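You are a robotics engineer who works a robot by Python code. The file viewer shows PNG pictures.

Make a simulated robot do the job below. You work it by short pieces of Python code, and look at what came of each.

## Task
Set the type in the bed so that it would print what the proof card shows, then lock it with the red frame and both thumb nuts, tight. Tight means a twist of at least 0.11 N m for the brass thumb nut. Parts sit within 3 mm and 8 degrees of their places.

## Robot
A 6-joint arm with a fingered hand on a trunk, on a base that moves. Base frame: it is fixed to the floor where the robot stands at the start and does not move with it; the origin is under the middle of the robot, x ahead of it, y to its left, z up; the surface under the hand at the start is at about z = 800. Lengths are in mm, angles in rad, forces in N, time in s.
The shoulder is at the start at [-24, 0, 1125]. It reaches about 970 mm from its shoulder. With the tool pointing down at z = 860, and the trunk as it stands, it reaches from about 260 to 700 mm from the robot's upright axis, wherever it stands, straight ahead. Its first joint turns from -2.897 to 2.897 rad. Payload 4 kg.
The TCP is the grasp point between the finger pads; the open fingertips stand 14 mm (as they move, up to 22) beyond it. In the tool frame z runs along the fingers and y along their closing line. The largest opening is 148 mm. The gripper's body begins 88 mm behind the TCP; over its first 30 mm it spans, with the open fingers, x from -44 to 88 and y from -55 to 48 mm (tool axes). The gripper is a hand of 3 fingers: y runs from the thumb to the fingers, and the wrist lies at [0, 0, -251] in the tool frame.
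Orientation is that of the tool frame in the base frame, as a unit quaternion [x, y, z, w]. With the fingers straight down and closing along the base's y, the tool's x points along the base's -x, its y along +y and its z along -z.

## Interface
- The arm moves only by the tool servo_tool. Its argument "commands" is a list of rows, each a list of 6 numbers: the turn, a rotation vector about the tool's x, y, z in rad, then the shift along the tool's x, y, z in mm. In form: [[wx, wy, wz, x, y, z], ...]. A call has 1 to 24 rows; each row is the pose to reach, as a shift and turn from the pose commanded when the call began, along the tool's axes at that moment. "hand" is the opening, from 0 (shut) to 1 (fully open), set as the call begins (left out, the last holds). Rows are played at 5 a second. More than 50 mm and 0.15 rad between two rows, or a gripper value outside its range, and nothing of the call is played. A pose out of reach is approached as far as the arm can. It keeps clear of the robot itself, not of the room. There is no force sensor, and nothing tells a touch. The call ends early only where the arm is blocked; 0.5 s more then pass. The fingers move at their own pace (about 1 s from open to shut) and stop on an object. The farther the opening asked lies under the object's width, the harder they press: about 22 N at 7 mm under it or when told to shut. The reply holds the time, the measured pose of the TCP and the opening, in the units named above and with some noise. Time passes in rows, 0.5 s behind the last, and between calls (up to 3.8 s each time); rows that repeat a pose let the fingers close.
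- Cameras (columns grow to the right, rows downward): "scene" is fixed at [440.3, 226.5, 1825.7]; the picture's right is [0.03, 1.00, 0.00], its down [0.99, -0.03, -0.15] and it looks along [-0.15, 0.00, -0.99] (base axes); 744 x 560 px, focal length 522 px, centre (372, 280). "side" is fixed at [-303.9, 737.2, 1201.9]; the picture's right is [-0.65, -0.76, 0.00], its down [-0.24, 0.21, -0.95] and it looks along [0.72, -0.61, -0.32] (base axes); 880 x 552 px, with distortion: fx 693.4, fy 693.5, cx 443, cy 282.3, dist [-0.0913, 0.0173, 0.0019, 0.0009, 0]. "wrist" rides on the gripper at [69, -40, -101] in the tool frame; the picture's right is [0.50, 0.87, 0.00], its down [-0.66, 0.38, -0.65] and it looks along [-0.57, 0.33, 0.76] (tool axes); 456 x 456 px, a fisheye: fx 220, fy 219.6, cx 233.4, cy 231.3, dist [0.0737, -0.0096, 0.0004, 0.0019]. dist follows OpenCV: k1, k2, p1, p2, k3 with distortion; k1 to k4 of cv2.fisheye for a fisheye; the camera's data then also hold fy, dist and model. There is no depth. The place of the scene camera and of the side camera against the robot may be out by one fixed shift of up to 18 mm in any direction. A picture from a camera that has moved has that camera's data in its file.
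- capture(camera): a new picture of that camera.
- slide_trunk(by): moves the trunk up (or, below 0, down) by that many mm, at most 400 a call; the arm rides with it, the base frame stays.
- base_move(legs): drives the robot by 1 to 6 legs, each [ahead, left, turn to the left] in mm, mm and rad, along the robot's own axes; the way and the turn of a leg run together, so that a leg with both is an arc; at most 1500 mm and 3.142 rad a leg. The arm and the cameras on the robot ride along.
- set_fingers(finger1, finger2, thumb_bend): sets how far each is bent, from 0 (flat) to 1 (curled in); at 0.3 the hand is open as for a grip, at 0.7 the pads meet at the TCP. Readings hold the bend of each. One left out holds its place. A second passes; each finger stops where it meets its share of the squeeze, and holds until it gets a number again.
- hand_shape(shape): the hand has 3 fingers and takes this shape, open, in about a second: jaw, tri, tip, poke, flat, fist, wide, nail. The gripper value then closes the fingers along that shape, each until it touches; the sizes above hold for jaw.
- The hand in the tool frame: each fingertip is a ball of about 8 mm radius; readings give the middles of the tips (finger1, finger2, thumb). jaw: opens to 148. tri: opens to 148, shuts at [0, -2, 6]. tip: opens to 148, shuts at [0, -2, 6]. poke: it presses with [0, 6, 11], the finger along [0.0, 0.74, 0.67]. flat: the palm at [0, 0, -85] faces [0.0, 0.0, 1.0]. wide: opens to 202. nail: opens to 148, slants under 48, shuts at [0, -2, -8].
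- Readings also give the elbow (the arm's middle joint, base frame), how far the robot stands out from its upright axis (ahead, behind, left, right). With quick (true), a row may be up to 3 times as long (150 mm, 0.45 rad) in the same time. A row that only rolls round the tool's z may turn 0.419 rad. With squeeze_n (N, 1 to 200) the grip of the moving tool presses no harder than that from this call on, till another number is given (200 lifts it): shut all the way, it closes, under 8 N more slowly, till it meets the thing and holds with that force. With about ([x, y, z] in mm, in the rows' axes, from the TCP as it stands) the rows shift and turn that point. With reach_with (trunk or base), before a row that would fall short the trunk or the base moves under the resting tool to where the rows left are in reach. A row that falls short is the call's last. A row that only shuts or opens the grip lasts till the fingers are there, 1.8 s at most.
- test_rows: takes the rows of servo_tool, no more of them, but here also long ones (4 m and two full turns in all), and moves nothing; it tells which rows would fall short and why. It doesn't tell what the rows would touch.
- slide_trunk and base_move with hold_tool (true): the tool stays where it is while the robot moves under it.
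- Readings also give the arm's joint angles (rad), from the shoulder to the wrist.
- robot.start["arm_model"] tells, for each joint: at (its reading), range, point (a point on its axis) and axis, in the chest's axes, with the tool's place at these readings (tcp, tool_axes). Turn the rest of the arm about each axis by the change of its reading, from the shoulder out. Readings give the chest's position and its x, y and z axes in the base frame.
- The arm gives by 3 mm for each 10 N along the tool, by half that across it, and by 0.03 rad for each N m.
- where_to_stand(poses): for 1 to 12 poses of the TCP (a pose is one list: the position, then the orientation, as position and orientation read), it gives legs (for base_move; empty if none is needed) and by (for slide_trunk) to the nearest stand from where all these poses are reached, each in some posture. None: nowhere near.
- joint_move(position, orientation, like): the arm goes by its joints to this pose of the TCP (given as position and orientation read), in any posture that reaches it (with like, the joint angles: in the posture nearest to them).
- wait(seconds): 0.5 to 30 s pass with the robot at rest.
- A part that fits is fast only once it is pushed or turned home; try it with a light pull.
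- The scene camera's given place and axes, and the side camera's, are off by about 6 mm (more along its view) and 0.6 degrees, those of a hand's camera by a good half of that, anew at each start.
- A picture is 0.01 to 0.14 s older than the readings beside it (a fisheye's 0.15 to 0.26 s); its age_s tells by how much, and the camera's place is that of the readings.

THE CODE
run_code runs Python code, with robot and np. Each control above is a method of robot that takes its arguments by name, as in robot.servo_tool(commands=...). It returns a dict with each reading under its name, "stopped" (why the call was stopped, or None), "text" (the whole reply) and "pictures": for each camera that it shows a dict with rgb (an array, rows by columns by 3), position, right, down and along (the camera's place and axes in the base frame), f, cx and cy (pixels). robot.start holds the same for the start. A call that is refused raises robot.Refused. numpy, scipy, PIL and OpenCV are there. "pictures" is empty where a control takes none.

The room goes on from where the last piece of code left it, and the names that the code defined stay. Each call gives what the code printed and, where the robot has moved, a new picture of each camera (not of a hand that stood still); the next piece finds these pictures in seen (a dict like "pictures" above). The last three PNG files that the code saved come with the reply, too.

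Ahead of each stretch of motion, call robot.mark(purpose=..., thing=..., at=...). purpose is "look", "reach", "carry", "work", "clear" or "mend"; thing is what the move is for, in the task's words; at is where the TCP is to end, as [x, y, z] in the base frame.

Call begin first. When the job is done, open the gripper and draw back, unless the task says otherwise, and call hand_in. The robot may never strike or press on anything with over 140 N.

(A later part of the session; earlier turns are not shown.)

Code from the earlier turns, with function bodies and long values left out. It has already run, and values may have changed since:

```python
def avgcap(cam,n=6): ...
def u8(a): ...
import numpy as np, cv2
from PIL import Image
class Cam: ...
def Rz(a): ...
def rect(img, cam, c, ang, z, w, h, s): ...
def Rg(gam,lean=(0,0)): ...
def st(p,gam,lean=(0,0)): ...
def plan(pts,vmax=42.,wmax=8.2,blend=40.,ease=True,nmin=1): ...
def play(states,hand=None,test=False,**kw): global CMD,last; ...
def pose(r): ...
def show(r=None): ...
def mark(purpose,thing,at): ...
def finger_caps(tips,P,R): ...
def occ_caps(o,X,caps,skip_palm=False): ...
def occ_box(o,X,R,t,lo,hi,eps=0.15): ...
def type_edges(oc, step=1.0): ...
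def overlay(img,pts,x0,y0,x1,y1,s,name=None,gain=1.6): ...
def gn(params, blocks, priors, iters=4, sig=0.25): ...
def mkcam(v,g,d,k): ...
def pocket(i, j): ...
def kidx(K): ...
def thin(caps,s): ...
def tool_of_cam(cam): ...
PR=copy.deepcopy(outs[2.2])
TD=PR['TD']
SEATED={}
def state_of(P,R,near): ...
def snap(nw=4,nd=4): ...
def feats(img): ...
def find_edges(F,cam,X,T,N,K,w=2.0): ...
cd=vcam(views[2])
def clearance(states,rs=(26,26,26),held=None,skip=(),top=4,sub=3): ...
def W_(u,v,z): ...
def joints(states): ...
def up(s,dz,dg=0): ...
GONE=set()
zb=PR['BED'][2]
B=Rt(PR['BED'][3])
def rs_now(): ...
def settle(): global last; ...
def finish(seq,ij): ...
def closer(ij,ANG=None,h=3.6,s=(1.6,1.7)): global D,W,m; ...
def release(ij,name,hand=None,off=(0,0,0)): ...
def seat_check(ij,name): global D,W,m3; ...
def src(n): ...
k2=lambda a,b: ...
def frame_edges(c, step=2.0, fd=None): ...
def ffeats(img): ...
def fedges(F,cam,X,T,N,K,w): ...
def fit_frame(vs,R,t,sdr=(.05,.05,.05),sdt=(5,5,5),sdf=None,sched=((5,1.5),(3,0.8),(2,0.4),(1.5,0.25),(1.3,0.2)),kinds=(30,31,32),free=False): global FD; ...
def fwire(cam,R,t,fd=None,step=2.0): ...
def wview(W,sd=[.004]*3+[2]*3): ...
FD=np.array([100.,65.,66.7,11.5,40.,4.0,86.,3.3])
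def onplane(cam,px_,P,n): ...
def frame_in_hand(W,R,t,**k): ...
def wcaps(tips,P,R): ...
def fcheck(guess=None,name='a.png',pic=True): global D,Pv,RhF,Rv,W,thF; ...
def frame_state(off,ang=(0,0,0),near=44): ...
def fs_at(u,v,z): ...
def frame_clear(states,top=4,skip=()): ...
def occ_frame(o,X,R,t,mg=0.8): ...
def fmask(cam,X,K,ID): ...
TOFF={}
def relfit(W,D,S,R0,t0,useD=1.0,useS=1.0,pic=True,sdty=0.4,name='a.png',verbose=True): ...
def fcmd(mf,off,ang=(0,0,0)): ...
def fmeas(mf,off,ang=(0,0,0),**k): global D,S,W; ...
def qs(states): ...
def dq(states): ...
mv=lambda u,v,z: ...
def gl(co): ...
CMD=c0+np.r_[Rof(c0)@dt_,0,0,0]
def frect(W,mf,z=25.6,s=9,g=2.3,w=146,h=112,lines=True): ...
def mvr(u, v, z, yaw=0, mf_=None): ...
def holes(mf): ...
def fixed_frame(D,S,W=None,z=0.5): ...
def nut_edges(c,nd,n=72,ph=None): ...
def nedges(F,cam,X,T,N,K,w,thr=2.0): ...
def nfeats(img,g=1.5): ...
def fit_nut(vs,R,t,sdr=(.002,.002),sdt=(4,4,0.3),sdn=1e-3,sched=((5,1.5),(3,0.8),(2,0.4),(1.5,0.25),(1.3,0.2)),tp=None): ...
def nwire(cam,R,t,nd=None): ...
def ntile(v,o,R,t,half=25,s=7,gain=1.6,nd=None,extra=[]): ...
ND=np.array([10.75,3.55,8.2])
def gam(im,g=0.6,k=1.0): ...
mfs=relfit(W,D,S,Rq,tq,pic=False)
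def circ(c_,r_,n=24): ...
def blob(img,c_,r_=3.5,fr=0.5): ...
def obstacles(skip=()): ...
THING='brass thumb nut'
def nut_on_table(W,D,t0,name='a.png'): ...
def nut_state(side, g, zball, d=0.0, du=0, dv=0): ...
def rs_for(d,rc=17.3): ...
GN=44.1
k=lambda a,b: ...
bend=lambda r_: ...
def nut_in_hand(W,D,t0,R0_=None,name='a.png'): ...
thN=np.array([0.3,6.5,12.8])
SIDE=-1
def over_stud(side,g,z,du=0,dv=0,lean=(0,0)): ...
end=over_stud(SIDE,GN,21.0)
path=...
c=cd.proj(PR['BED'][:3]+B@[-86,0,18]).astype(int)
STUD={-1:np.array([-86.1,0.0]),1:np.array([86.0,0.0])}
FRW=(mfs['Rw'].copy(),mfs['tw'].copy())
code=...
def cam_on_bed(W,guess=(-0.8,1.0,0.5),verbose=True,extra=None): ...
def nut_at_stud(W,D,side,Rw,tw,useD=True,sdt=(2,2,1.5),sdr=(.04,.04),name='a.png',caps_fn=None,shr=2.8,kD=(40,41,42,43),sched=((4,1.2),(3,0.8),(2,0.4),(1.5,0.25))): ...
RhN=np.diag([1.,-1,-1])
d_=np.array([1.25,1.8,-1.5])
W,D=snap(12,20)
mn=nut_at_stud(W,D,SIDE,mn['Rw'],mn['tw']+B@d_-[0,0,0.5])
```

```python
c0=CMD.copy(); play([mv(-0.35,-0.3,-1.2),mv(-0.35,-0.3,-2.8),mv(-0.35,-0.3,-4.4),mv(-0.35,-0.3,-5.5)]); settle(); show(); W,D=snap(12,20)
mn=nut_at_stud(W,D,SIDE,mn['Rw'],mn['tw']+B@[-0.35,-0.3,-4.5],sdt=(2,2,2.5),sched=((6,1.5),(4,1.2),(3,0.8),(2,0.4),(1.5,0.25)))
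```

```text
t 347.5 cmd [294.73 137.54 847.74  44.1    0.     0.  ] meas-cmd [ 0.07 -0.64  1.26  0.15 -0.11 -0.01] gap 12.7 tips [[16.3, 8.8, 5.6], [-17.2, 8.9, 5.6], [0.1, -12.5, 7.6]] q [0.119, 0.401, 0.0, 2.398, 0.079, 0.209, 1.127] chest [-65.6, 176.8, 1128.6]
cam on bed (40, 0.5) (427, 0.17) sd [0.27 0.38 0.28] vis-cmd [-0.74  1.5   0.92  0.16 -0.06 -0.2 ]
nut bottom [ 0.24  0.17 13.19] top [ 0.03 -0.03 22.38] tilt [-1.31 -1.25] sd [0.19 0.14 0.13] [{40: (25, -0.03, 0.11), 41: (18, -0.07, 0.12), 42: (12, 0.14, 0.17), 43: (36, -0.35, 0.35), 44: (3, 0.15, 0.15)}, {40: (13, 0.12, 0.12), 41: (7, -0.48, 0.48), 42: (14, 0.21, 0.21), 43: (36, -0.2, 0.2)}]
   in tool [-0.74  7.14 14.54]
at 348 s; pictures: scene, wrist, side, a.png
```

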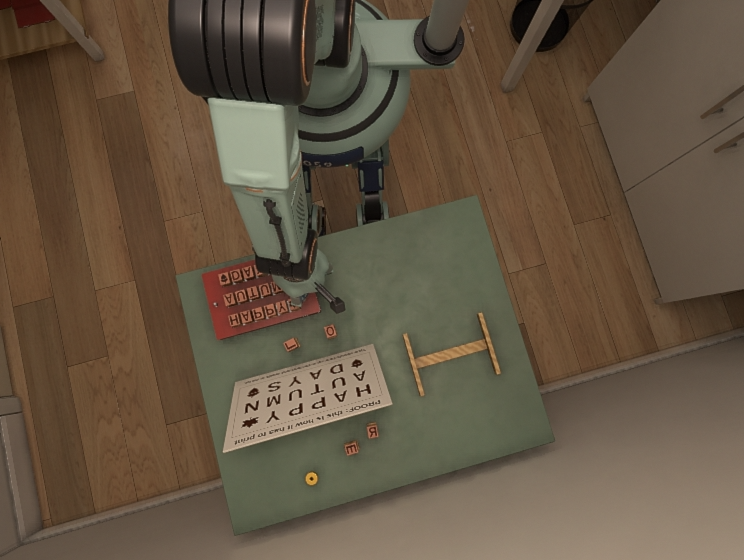

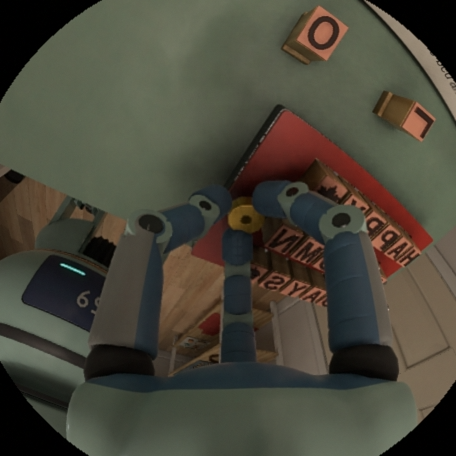

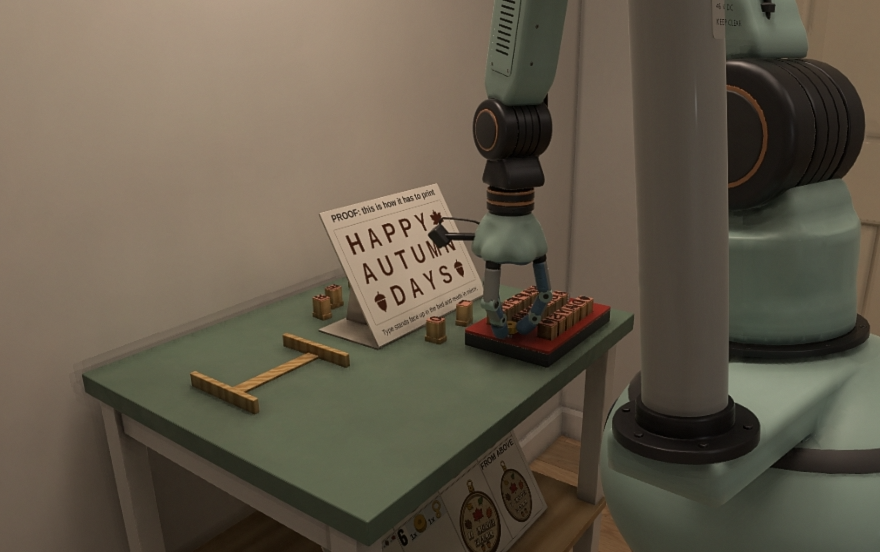

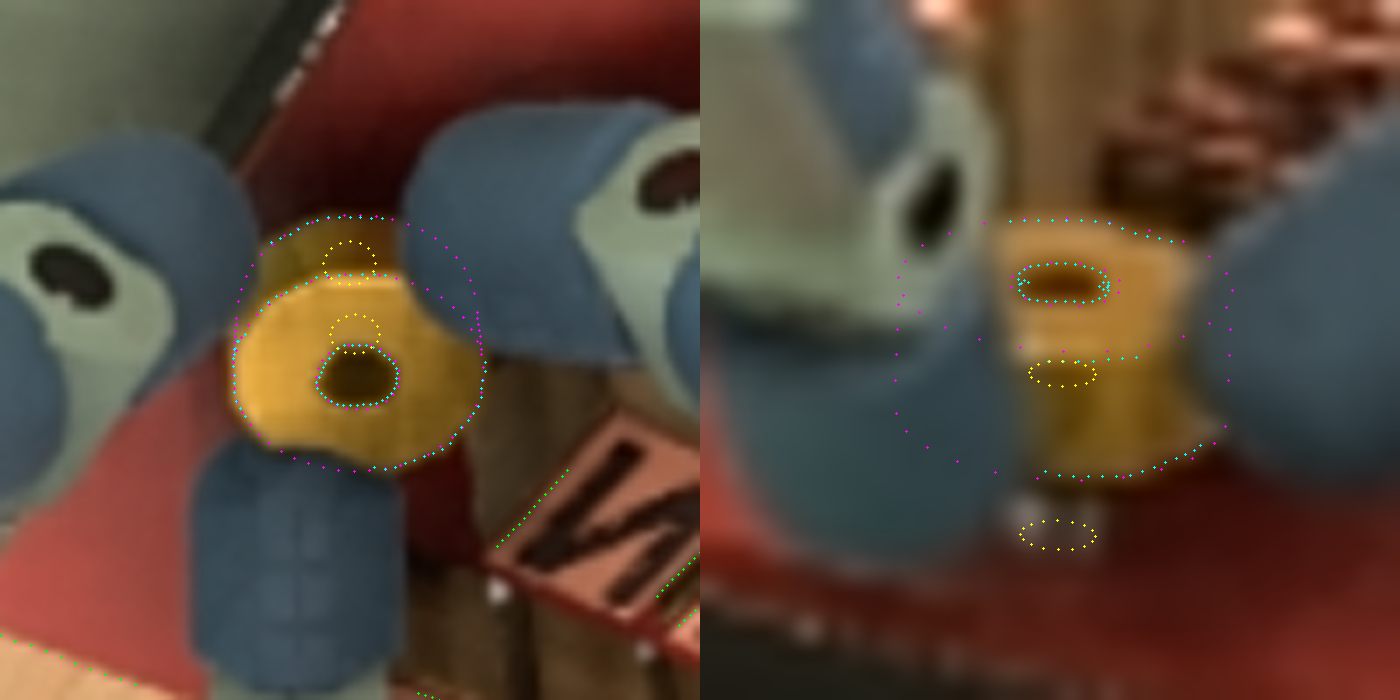

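```python
c0=CMD.copy(); print(clearance([mv(0,0,-4)+np.r_[(mn['P']-CMD[:3]),0,0,0]],rs_now(),skip=['stud-1'],top=4))
play([mv(-0.1,-0.1,-1.5),mv(-0.1,-0.1,-3.0),mv(-0.1,-0.1,-4.0)]); settle(); show(); W,D=snap(12,20)
mn=nut_at_stud(W,D,SIDE,mn['Rw'],mn['tw']+B@[0,0,-3.0],sdt=(2,2,2.5),sched=((6,1.5),(4,1.2),(3,0.8),(2,0.4),(1.5,0.25)))
```

```text
[('(2, 5)', (1.3, 0.0, 24)), ('(0, 5)', (1.5, 0.0, 5)), ('bed', (5.3, 0.0, 0)), ('(1, 5)', (9.5, 0.0, 21))]
t 349.0 cmd [294.61 137.61 843.74  44.1    0.     0.  ] meas-cmd [-1.71 -1.31  1.46  0.15 -0.11 -0.01] gap 12.0 tips [[16.3, 8.8, 5.6], [-17.2, 8.9, 5.6], [0.1, -12.5, 7.6]] q [0.119, 0.41, 0.0, 2.398, 0.079, 0.199, 1.127] chest [-65.7, 176.8, 1128.6]
cam on bed (42, 0.57) (422, 0.17) sd [0.25 0.36 0.26] vis-cmd [-1.34  1.35  1.95  0.24 -0.02 -0.26]
nut bottom [ 0.14 -0.68 10.9 ] top [-0.04 -0.74 20.1 ] tilt [-1.12 -0.41] sd [0.18 0.14 0.14] [{40: (27, -0.09, 0.13), 41: (21, -0.23, 0.29), 42: (12, 0.02, 0.13), 43: (36, -0.37, 0.37), 44: (4, 0.06, 0.11)}, {40: (14, 0.11, 0.11), 41: (8, -0.37, 0.37), 42: (7, 0.53, 0.53), 43: (34, -0.1, 0.15)}]
   in tool [-0.89  7.15 13.86]
at 349 s; pictures: scene, wrist, side, a.png
```

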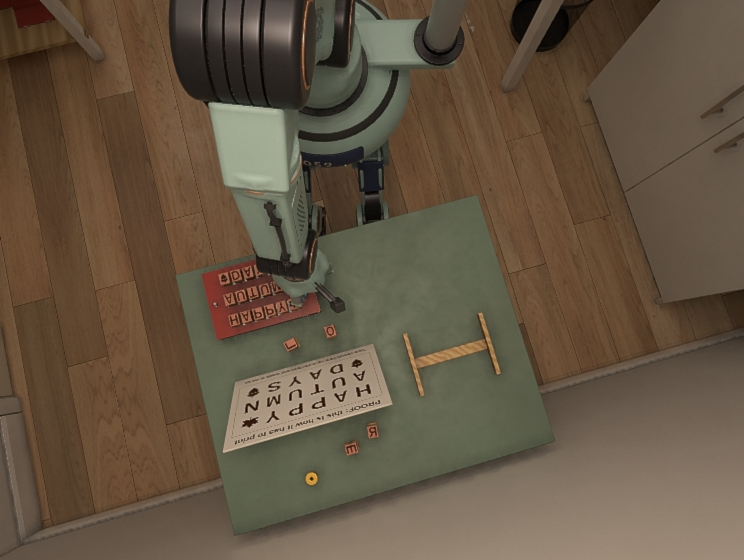

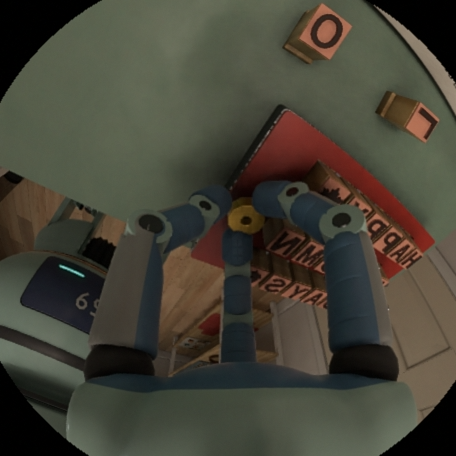

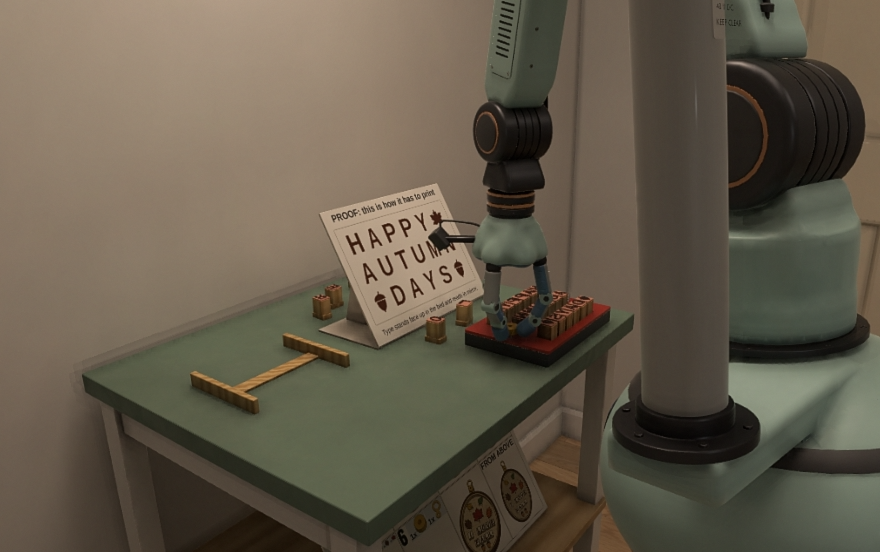

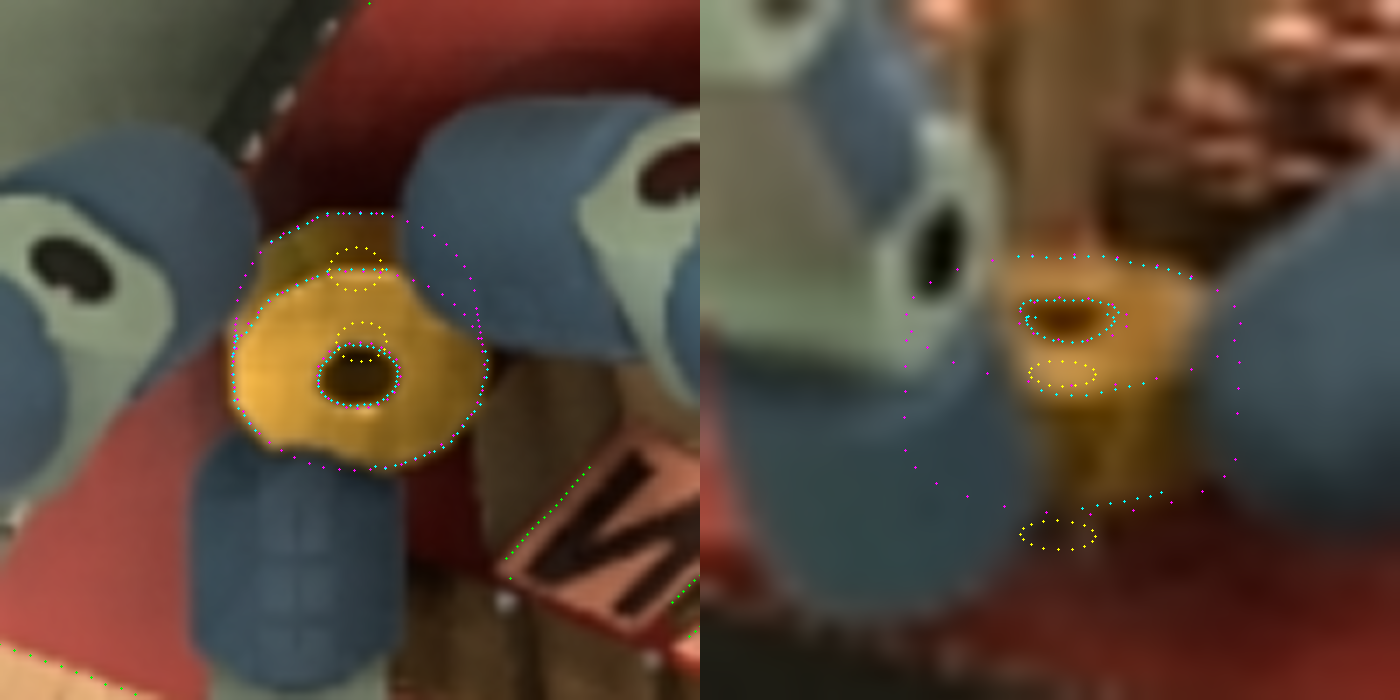

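```python
AX=PR['BED'][:3]+B@np.r_[STUD[SIDE],0]
def turn(s_,dg,dz=0,ax=None):
    ax=AX if ax is None else ax; dR=Rz(np.radians(dg)); o_=s_.copy(); o_[:2]=(ax+dR@(s_[:3]-ax))[:2]; o_[2]+=dz; o_[3]+=dg; o_[4:]=(dR@np.r_[s_[4:],0])[:2]; return o_
sv=state_of(mn['P'],mn['R'],CMD[3])
for dg in(10,5,0,-4,-8,-12,-16,-20,-25,-30): print(dg,clearance([turn(sv,dg)],rs_now(),skip=['stud-1'],top=2))
_=overlay(W['rgb'],[],200,150,340,290,7,'a.png',gain=2.4)
```

```text
10 [('(2, 5)', (-2.0, 0.0, 24)), ('(1, 5)', (6.2, 0.0, 21))]
5 [('(2, 5)', (-0.4, 0.0, 24)), ('(0, 5)', (4.6, 0.0, 5))]
0 [('(2, 5)', (1.8, 0.0, 24)), ('(0, 5)', (2.3, 0.0, 5))]
-4 [('(0, 5)', (0.5, 0.0, 5)), ('(2, 5)', (3.6, 0.0, 24))]
-8 [('(0, 5)', (-0.9, 0.0, 5)), ('(2, 5)', (5.6, 0.0, 24))]
-12 [('(0, 5)', (-2.0, 0.0, 5)), ('(1, 5)', (5.7, 0.0, 3))]
-16 [('(0, 5)', (-2.5, 0.0, 5)), ('(1, 5)', (4.1, 0.0, 3))]
-20 [('(0, 5)', (-2.2, 0.0, 5)), ('(1, 5)', (2.5, 0.0, 3))]
-25 [('(0, 5)', (-1.0, 0.0, 5)), ('(1, 5)', (0.5, 0.0, 3))]
-30 [('(1, 5)', (-1.5, 0.0, 3)), ('(0, 5)', (0.5, 0.0, 5))]
at 349 s; pictures: a.png
```

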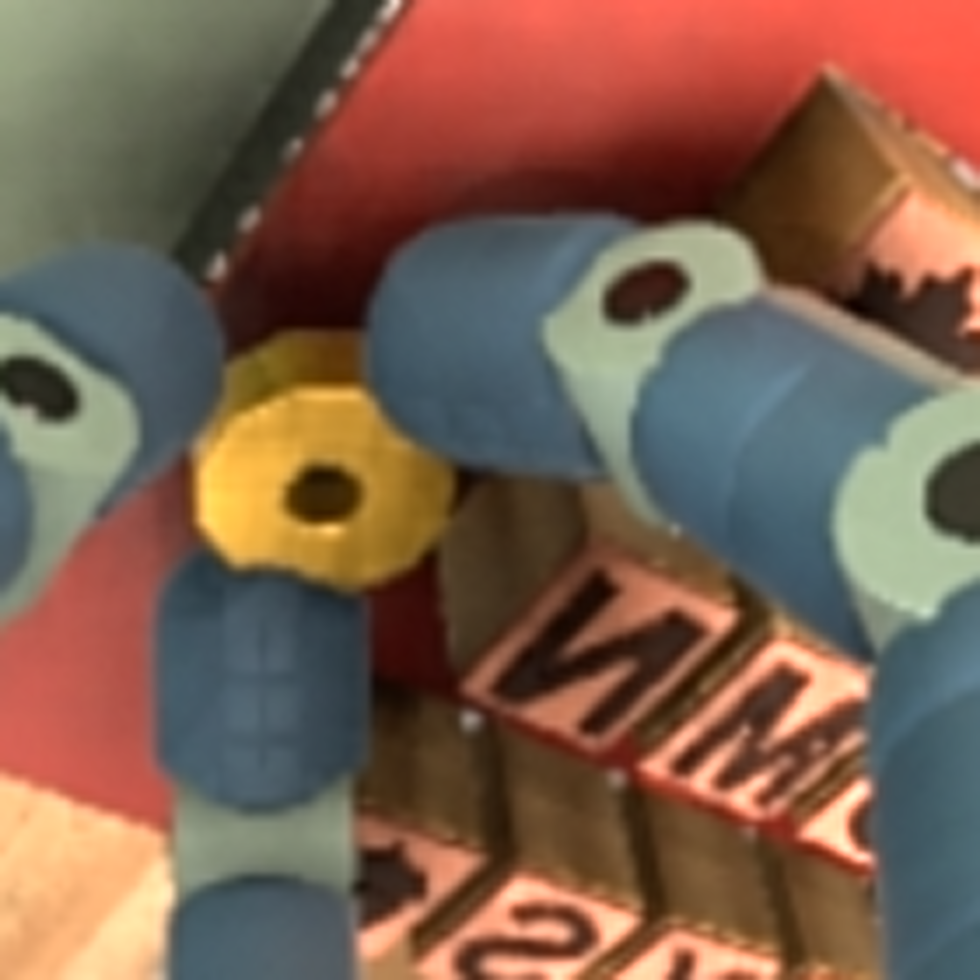

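```python
c0=CMD.copy(); mark('work',THING,turn(c0,-7))
play([turn(c0,-3.5),turn(c0,-7),turn(c0,-7,1.6),turn(c0,-7,3.4)]); settle(); show(); W,D=snap(12,20)
mn=nut_at_stud(W,D,SIDE,mn['Rw'],mn['tw']+B@[0,0,0.7],sdt=(2,2,2.5),sched=((6,1.5),(4,1.2),(3,0.8),(2,0.4),(1.5,0.25)))
```

```text
t 350.5 cmd [295.28 137.6  847.14  37.1    0.     0.  ] meas-cmd [-0.68 -0.8  -0.74  0.01  0.01 -0.11] gap 11.9 tips [[16.3, 8.8, 5.6], [-16.9, 10.2, 6.3], [0.1, -12.5, 7.6]] q [0.117, 0.407, 0.0, 2.396, 0.075, 0.208, 1.253] chest [-65.5, 176.8, 1128.6]
cam on bed (39, 0.61) (456, 0.18) sd [0.24 0.32 0.24] vis-cmd [-0.67  1.32  0.01  0.18 -0.05 -0.2 ]
nut bottom [ 0.04 -0.63 10.95] top [-0.07 -0.55 20.15] tilt [-0.64  0.51] sd [0.19 0.13 0.13] [{40: (25, -0.07, 0.1), 41: (16, -0.04, 0.21), 42: (12, 0.01, 0.12), 43: (36, -0.24, 0.24), 44: (2, -0.08, 0.08)}, {40: (12, 0.13, 0.13), 41: (9, -0.78, 0.78), 42: (16, 0.27, 0.27), 43: (35, -0.1, 0.12)}]
   in tool [-1.29  6.88 15.26]
at 351 s; pictures: scene, wrist, side, a.png
```

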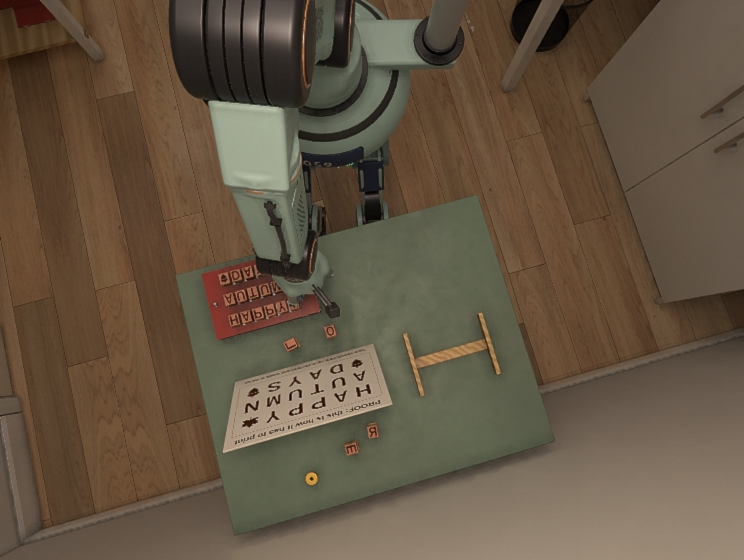

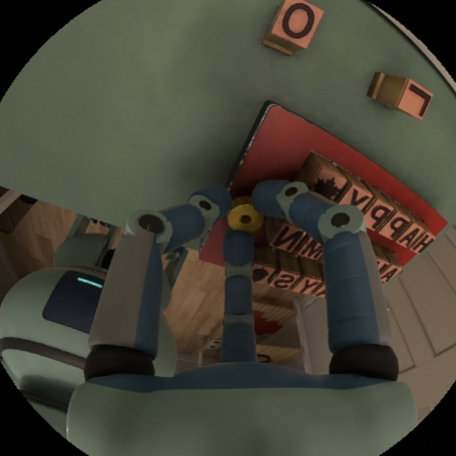

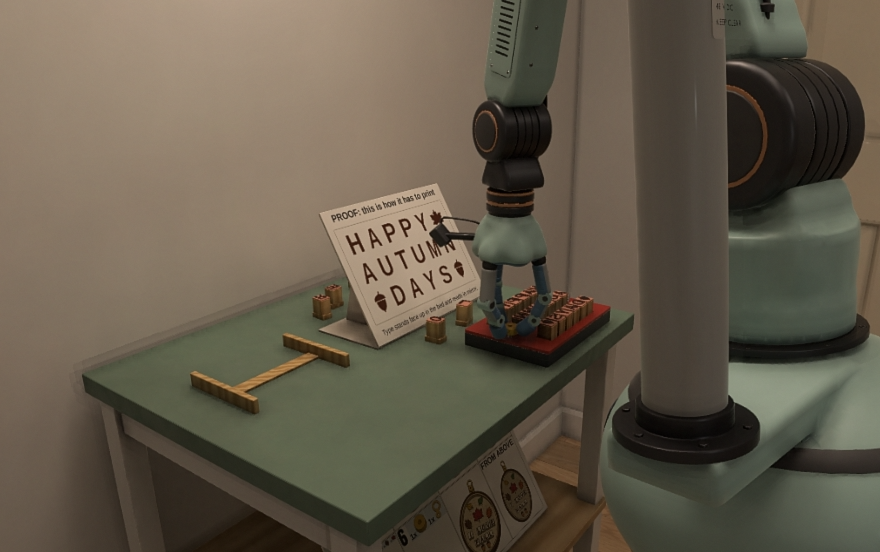

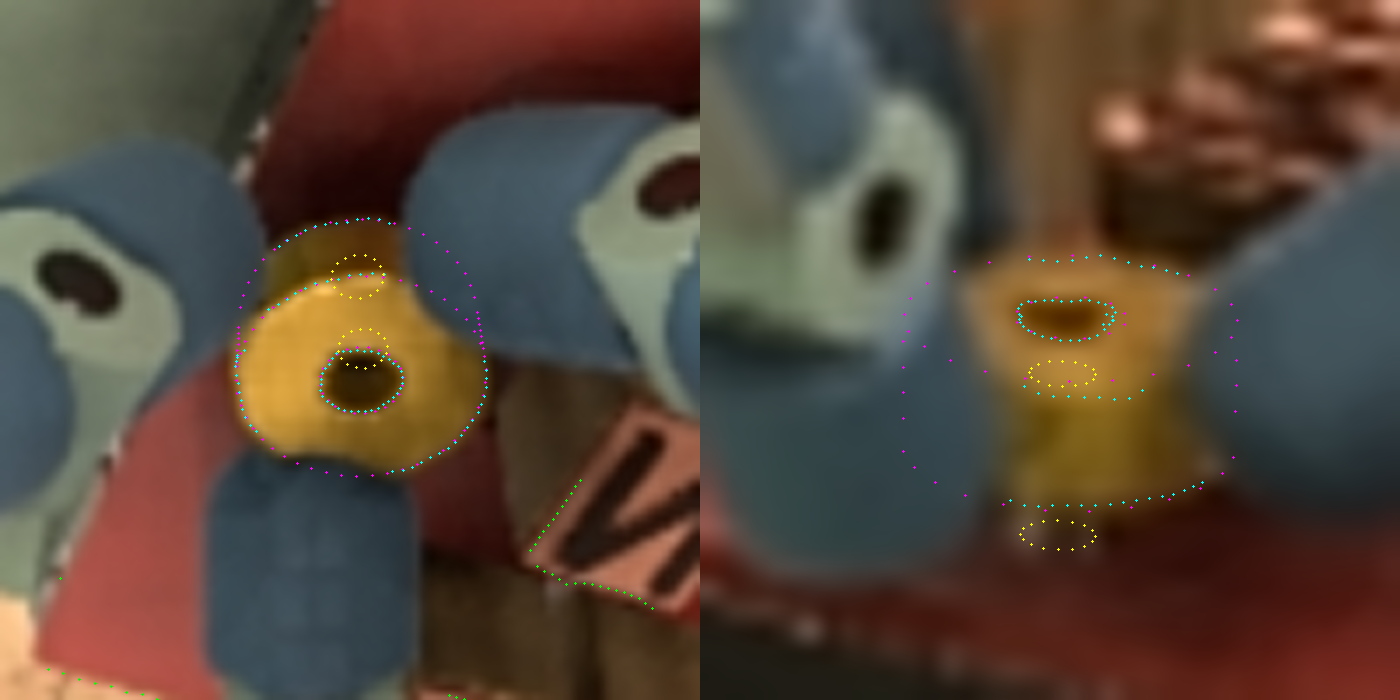

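```python
PICS=[('pull',W,D,mn)]; STUD[-1]=np.array([-86.05,-0.35]); AX=PR['BED'][:3]+B@np.r_[STUD[SIDE],0]
mark('clear',THING,up(CMD,24))
last=robot.set_fingers(finger1=bend(23.5),finger2=bend(23.5),thumb_bend=bend(17.5)); show()
c0=CMD.copy(); hovp=st(AX+[0,0,49.0],44.1); k=lambda a,b:hovp+(c0-hovp)*[a,a,b,a,a,a]
play([k(1,0.75),k(0.6,0.3),k(0.1,0.04),hovp])
last=robot.hand_shape(shape='poke'); show(); settle(); show(); print(last['bend'])
W,D=snap(12,20); c=cd.proj(AX+[0,0,50]).astype(int)
Image.fromarray(np.hstack([overlay(W['rgb'],[],100,90,380,330,3,gain=2.0),overlay(D['rgb'],[],c[0]-60,c[1]-70,c[0]+60,c[1]+50,6,gain=2)])).save('b.png')
mn=nut_at_stud(W,D,SIDE,mn['Rw'],mn['tw'],sdt=(1,1,2.5),sdr=(.01,.01))
```

```text
t 351.4 cmd [295.28 137.6  847.14  37.1    0.     0.  ] meas-cmd [-1.08 -0.5   0.26  0.01 -0.11 -0.12] gap 22.7 tips [[22.1, 11.8, 7.0], [-21.1, 12.2, 6.1], [-0.2, -19.2, 6.9]] q [0.117, 0.403, 0.0, 2.396, 0.072, 0.209, 1.257] chest [-65.6, 176.8, 1128.6]
t 354.2 cmd [294.53 131.97 869.94  44.1    0.     0.  ] meas-cmd [-1.93 -1.57 -1.04 -0.21 -0.1  -0.13] gap 0.0 tips [[15.5, 8.7, -30.6], [-15.0, 9.0, -31.1], [0.6, 5.8, 3.6]] q [0.138, 0.333, 0.0, 2.405, 0.07, 0.269, 1.124] chest [-65.6, 176.8, 1128.6]
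t 354.7 cmd [294.53 131.97 869.94  44.1    0.     0.  ] meas-cmd [-1.93 -1.47 -1.04 -0.21 -0.1  -0.13] gap 0.0 tips [[15.6, 10.0, -33.3], [-15.7, 9.0, -32.8], [0.3, -0.1, 6.0]] q [0.138, 0.333, 0.0, 2.405, 0.07, 0.269, 1.124] chest [-65.6, 176.8, 1128.6]
[0.78, 0.78, 0.91]
cam on bed (115, 0.14) (181, 0.36) sd [0.42 0.46 0.29] vis-cmd [-1.55 -0.42 -1.93 -0.38 -0.38 -0.42]
nut bottom [ 1.37  0.72 10.24] top [ 1.29  0.77 19.43] tilt [-0.54  0.3 ] sd [0.11 0.1  0.1 ] [{40: (6, 0.26, 0.26), 41: (31, 0.03, 0.19), 42: (17, -0.05, 0.13), 43: (20, -0.2, 0.2), 44: (13, 0.21, 0.21)}, {40: (37, 0.01, 0.06), 41: (25, -0.6, 0.6), 42: (35, 0.22, 0.22), 43: (36, -0.11, 0.14)}]
   in tool [ 2.13  1.03 36.86]
at 355 s; pictures: scene, wrist, side, b.png, a.png
```

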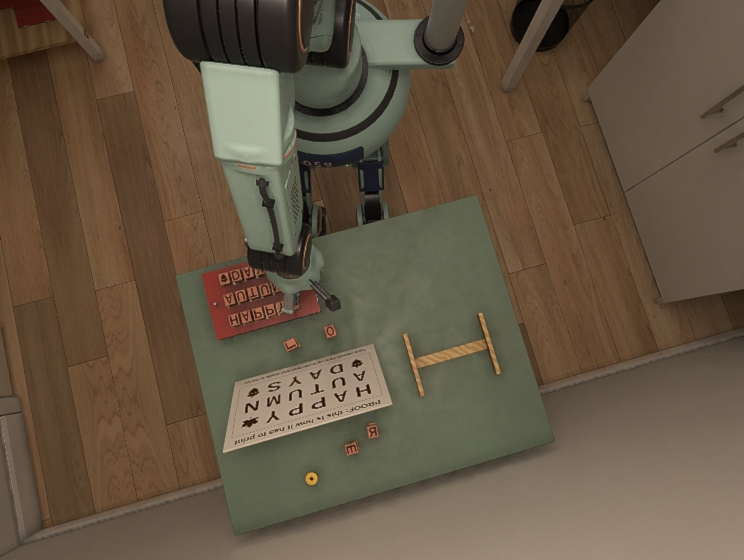

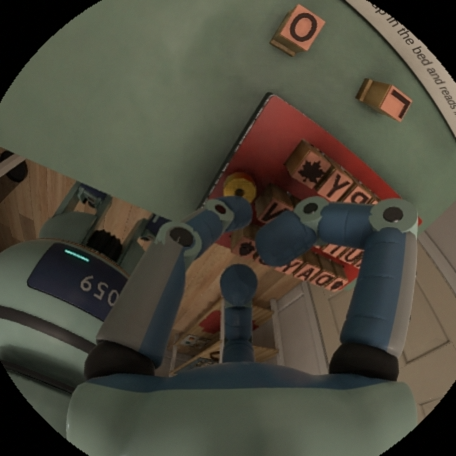

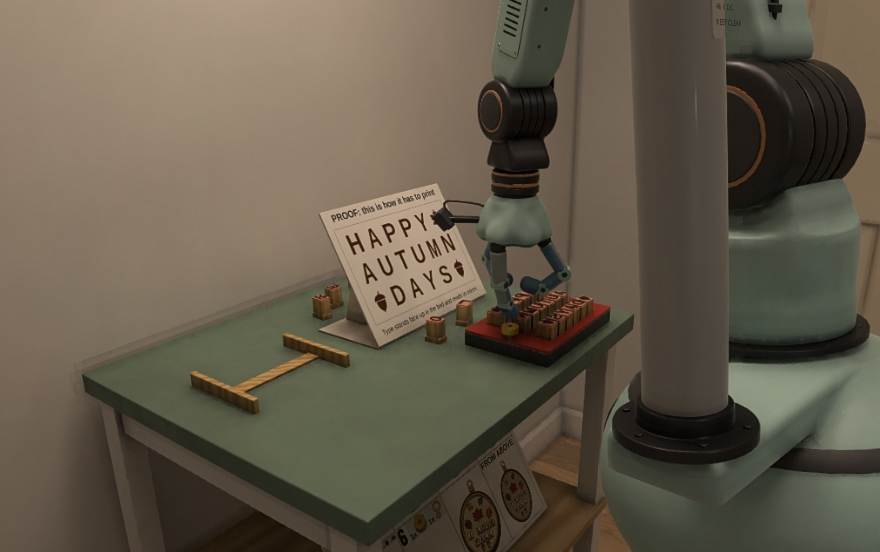

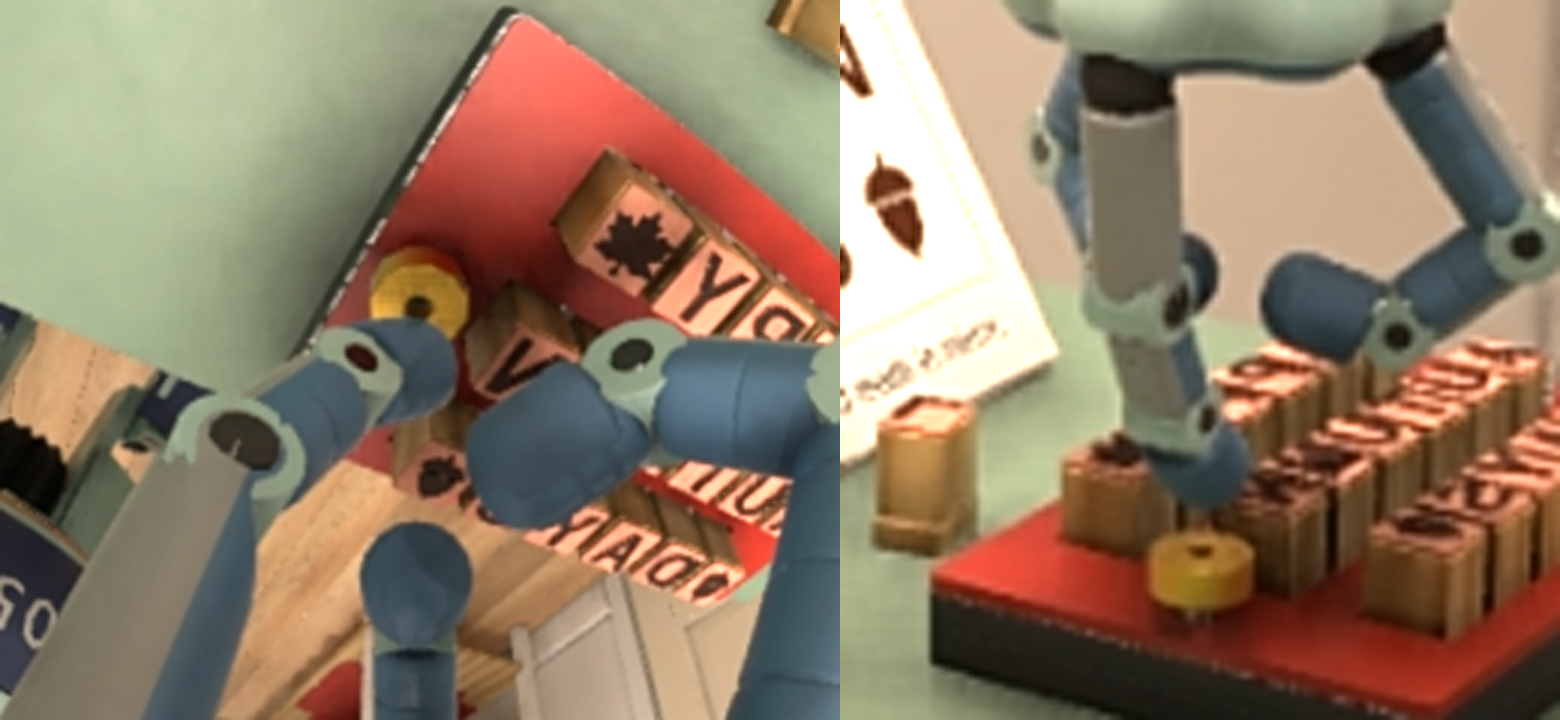

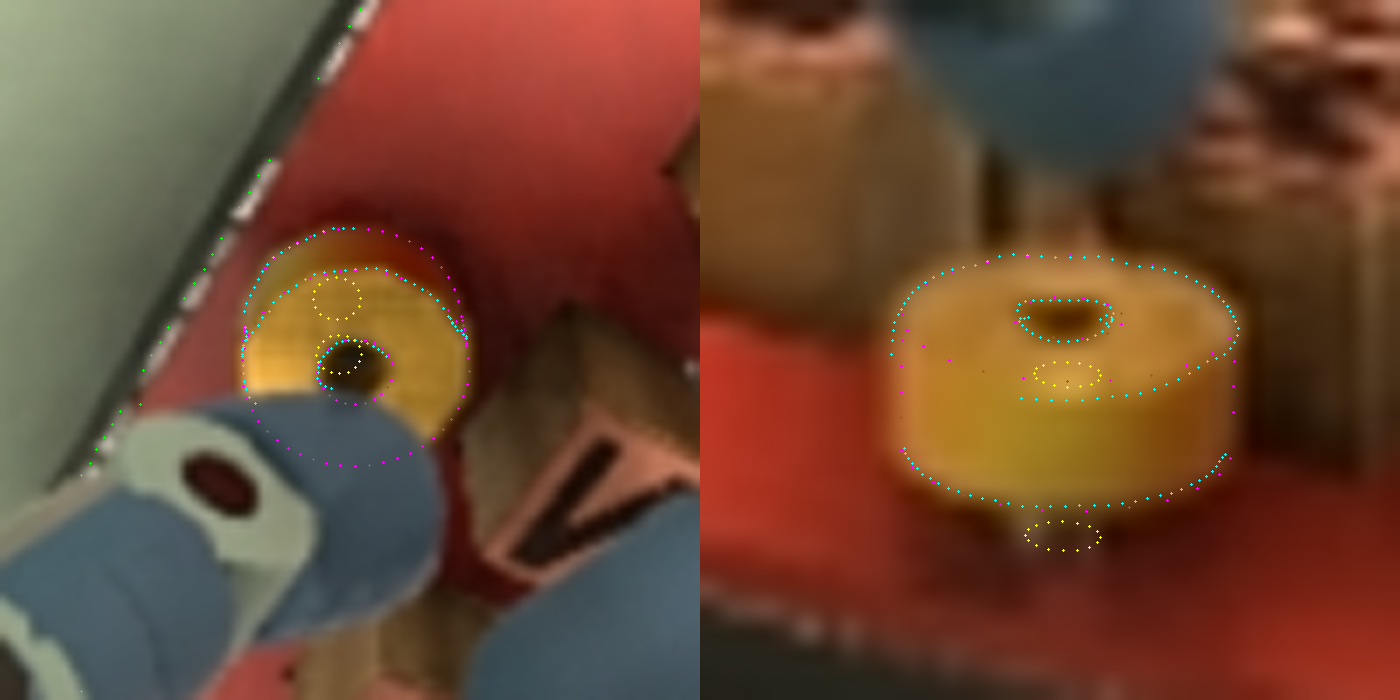

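```python
def nut_z(D,side,z0,name=None,caps=None,uv=(0,-0.25),kinds=(40,42,43)):
    P_,R_=pose(last); c_=PR['BED'][:3]+B@np.r_[STUD[side]+uv,z0]; oth=[(B,pocket(*k_)-[0,0,7.4]) for k_ in SEATED]
    v=dict(rgb=D['rgb'],cam=cd,caps=poke_caps(last['fingertips'],P_+VOFF,R_),others=oth,ws=0.7,kinds=kinds)
    Rn,tn,_,out,sd=fit_nut([v],np.eye(3),c_,sdr=(1e-3,1e-3),sdt=(0.05,0.05,3),sched=((3.5,1.2),(2.5,0.8),(2,0.4),(1.5,0.25)))
    z=tn[2]-zb; print('nut bottom z %.2f top %.2f sd %.2f'%(z,z+ND[2],sd['x'][4]),out[0]['rep'])
    c=cd.proj(c_*[1,1,0]+[0,0,zb+16]).astype(int); im=overlay(D['rgb'],[(out[0]['e'],(0,255,255))],c[0]-20,c[1]-22,c[0]+20,c[1]+18,15,gain=2.2)
    return z,im
def poke_caps(tips,P,R):
    t=np.array(tips[2],float); f_=lambda q:P+R@np.array(q,float); caps=[(f_(t),f_(t+[0,-14.5,-13]),10.),(f_(t+[0,-14.5,-13]),f_([0,-33,-39]),11.),(f_([0,-33,-39]),f_([0,-39,-86]),13.5)]
    for sx in(1,-1):
        e=np.array([0.866*sx,0.5,0]); q=lambda r_,z_:f_(e*r_+[0,0,z_]); caps+=[(q(18,-33),q(37,-26),11.),(q(37,-26),q(66,-46),12.),(q(66,-46),q(39,-86),14.)]
    return caps+[(P+R@np.array([0,0,-135.]),P+R@np.array([0,0,-400.]),60.)]
VOFF=np.zeros(3)
z0,im0=nut_z(D,SIDE,10.9)
AOFF=np.array([-1.0,1.4,0.9]); RC=7.5; RE=8.5; GP_=44.1
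def tip_at(ang,top,press,r_=None,g=None):
    a_=np.radians(ang); r_=RC if r_ is None else r_
    return st(AX+[r_*np.cos(a_),r_*np.sin(a_),top+RE+6.0-press]-AOFF,GP_ if g is None else g)
A0=104.; top=z0+ND[2]
rows=[tip_at(A0,top,-5),tip_at(A0,top,1.5),tip_at(A0,top,4.0)]+[tip_at(A0-36*i,top,4.0+0.1*i) for i in range(1,11)]
print(joints(rows)); mark('work',THING,rows[-1]); play(rows); ANGC=A0-360; settle(); show()
W,D=snap(12,20); z1,im1=nut_z(D,SIDE,z0-1.0); PICS.append(('turn1',W,D,last))
Image.fromarray(np.hstack([im0,im1])).save('a.png'); _=overlay(W['rgb'],[],190,150,310,270,6,'b.png',gain=2.2)
```

```text
nut bottom z 10.98 top 20.18 sd 0.11 {40: (36, 0.05, 0.09), 42: (36, 0.16, 0.16), 43: (36, -0.14, 0.19)}
j4 2.37..2.42 j5 0.06..0.10 j6 0.21..0.25 j7 1.07..1.15 err 0.0
t 358.3 cmd [293.71 137.85 849.71  44.1    0.     0.  ] meas-cmd [-3.61 -1.75  3.19 -0.21 -0.2  -0.26] gap 0.0 tips [[15.6, 10.0, -33.3], [-15.7, 9.0, -32.8], [0.3, 2.8, 4.0]] q [0.119, 0.384, 0.0, 2.407, 0.058, 0.216, 1.152] chest [-66.9, 177.0, 1130.8]
nut bottom z 10.84 top 20.04 sd 0.19 {40: (5, 0.21, 0.21), 42: (36, 0.05, 0.16)}
at 358 s; pictures: scene, wrist, side, a.png, b.png
```

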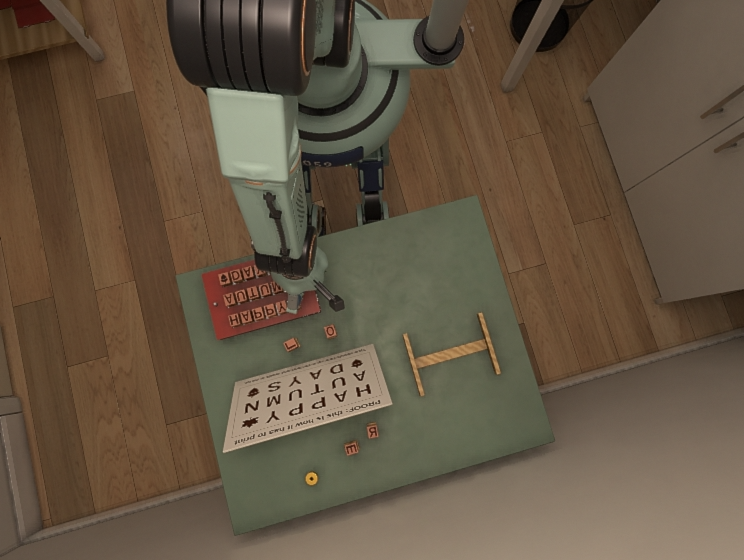

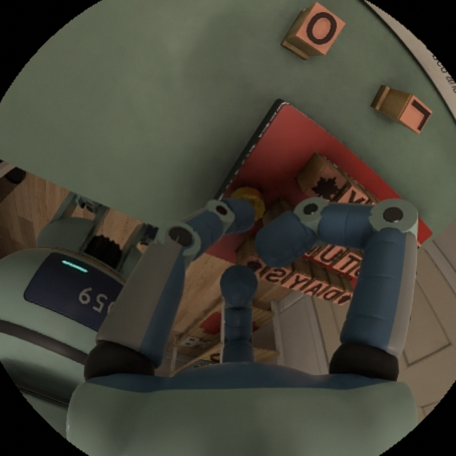

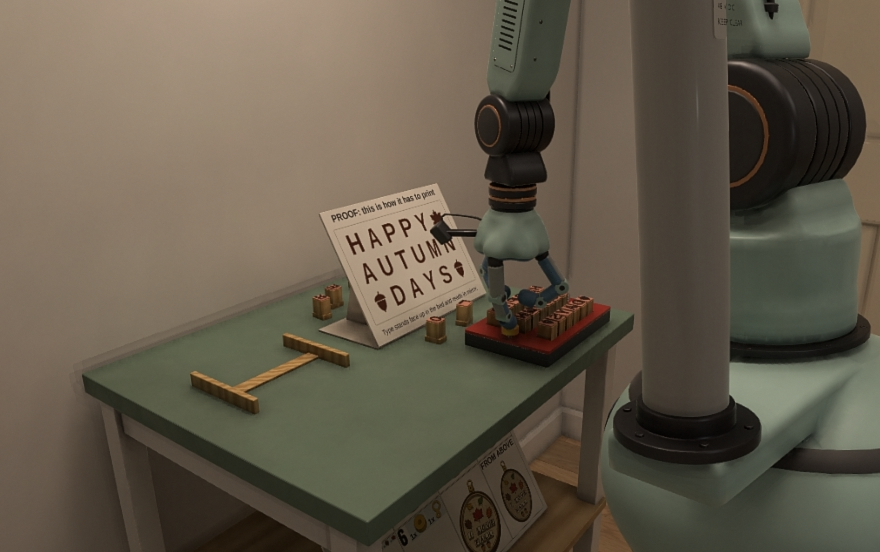

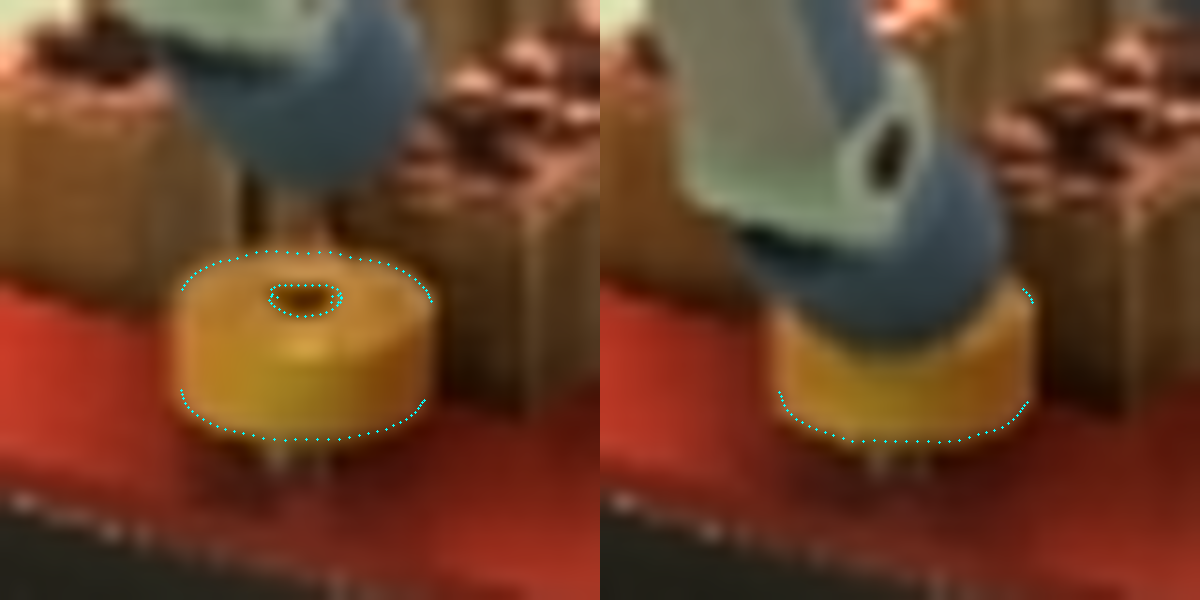

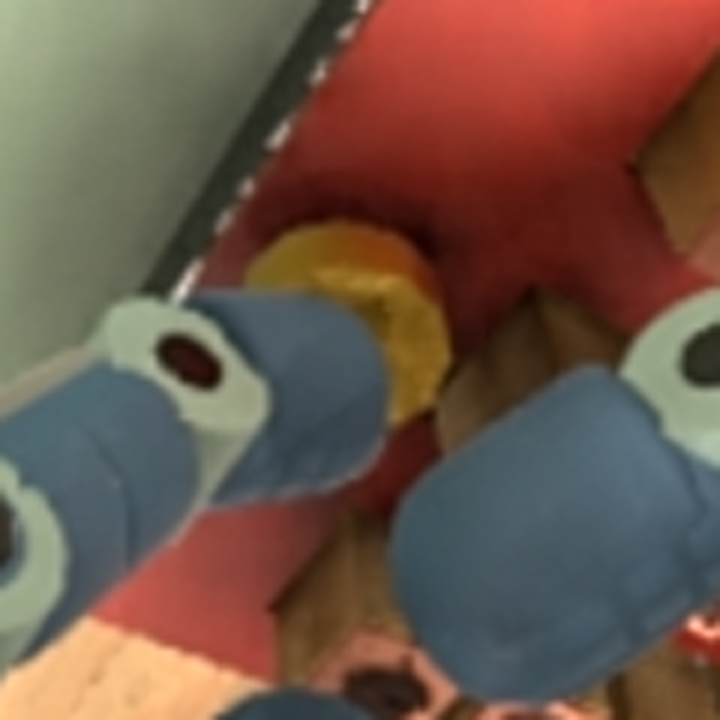

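```python
def nut_rect(W,side,ztop,caps_fn=None,s=16,half=15,fit=True):
    cam,P2,R2,e=cam_on_bed(W,extra=caps_fn or poke_caps); caps=thin((caps_fn or poke_caps)(W['rd']['fingertips'],P2,R2)[:9],1.0)
    c_=PR['BED'][:3]+B@np.r_[STUD[side],ztop-ND[2]]; oth=[(B,pocket(*k_)-[0,0,7.4]) for k_ in SEATED]
    v=dict(rgb=W['rgb'],cam=cam,caps=caps,others=oth); Rn,tn,_,out,sd=fit_nut([v],np.eye(3),c_,sdr=(1e-3,1e-3),sdt=(1.5,1.5,0.05),sched=((4,1.2),(3,0.8),(2,0.4),(1.5,0.25)))
    # phase of the 12-gon from the radial profile of the edges
    A,T,N,K=nut_edges(cam.t-tn,ND,180); X=A@ND+tn; m_=np.isin(K,(40,41,42))&~occ_caps(cam.t,X,caps)
    for Rs,ts in oth: m_&=~occ_box(cam.t,X,Rs,ts,[-9.5,-11,0],[9.5,11,33.8],0)
    X,T,N,K=X[m_],T[m_],N[m_],K[m_]; e,nn,pk,ok=nedges(v['NF'],cam,X,T,N,K,1.6); X,N,K,e=X[ok],N[ok],K[ok],e[ok]
    Y=np.array([cam.onz(e_[None],z_)[0] for e_,z_ in zip(e,X[:,2])])-tn; a_=np.arctan2(Y[:,1],Y[:,0]); r_=np.hypot(Y[:,0],Y[:,1]); best=[]
    for ph in np.radians(np.arange(0,30,0.5)):
        pr_=ND[0]*0.9886/np.cos((a_-ph)%(np.pi/6)-np.pi/12); M_=np.c_[[(K==k_)*f_ for k_ in(40,41,42) for f_ in(1,np.cos(a_),np.sin(a_))]].T
        rr=r_-pr_; w_=np.ones(len(rr))
        for _ in range(4):
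            x_=np.linalg.lstsq(M_*w_[:,None],rr*w_,rcond=None)[0]; d_=rr-M_@x_; w_=1/np.sqrt(1+(d_/0.15)**2)
        best.append(np.log(1+(d_/0.15)**2).mean())
    best=np.array(best); ph=best.argmin()*0.5; print('vertex phase %.1f deg (n %d, score %.2f vs worst %.2f)'%(ph,len(a_),best.min(),best.max()),'off',(tn-c_)@B)
    im=rect(W['rgb'],cam,tn,0,tn[2]+ND[2],2*half,2*half,s); im=u8(255*np.clip(im*2.4/255,0,1)**0.9).copy()
    for a1 in np.radians(ph+30*np.arange(12)): cv2.circle(im,(int((half+12.2*np.cos(a1))*s),int((half-12.2*np.sin(a1))*s)),2,(0,255,255),-1)
    return ph,im,dict(cam=cam,P=P2,R=R2,tn=tn)
fc=lambda t,P,R:finger_caps(t,P,R)
r0=nut_rect(PICS[0][1],SIDE,20.15,caps_fn=fc); W,_=snap(24,0); r1=nut_rect(W,SIDE,20.05)
Image.fromarray(np.hstack([r0[1],r1[1]])).save('a.png')
tp=r1[2]['P']+r1[2]['R']@np.array(last['fingertips'][2]); print('tip rel nut',(tp-r1[2]['tn'])@B)
```

```text
cam on bed (43, 0.76) (489, 0.16) sd [0.24 0.32 0.23] vis-cmd [ 0.88  0.93 -2.73 -6.81 -0.09 -0.19]
vertex phase 29.0 deg (n 79, score 0.15 vs worst 0.63) off [-0.   -0.17  0.  ]
cam on bed (34, 0.36) (304, 0.22) sd [0.38 0.43 0.32] vis-cmd [-2.5   0.31  4.17 -0.14 -0.22 -0.33]
vertex phase 12.5 deg (n 147, score 0.44 vs worst 1.03) off [-0.19  0.01  0.  ]
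tip rel nut [-3.8  -1.41 18.11]
at 358 s; pictures: a.png
```

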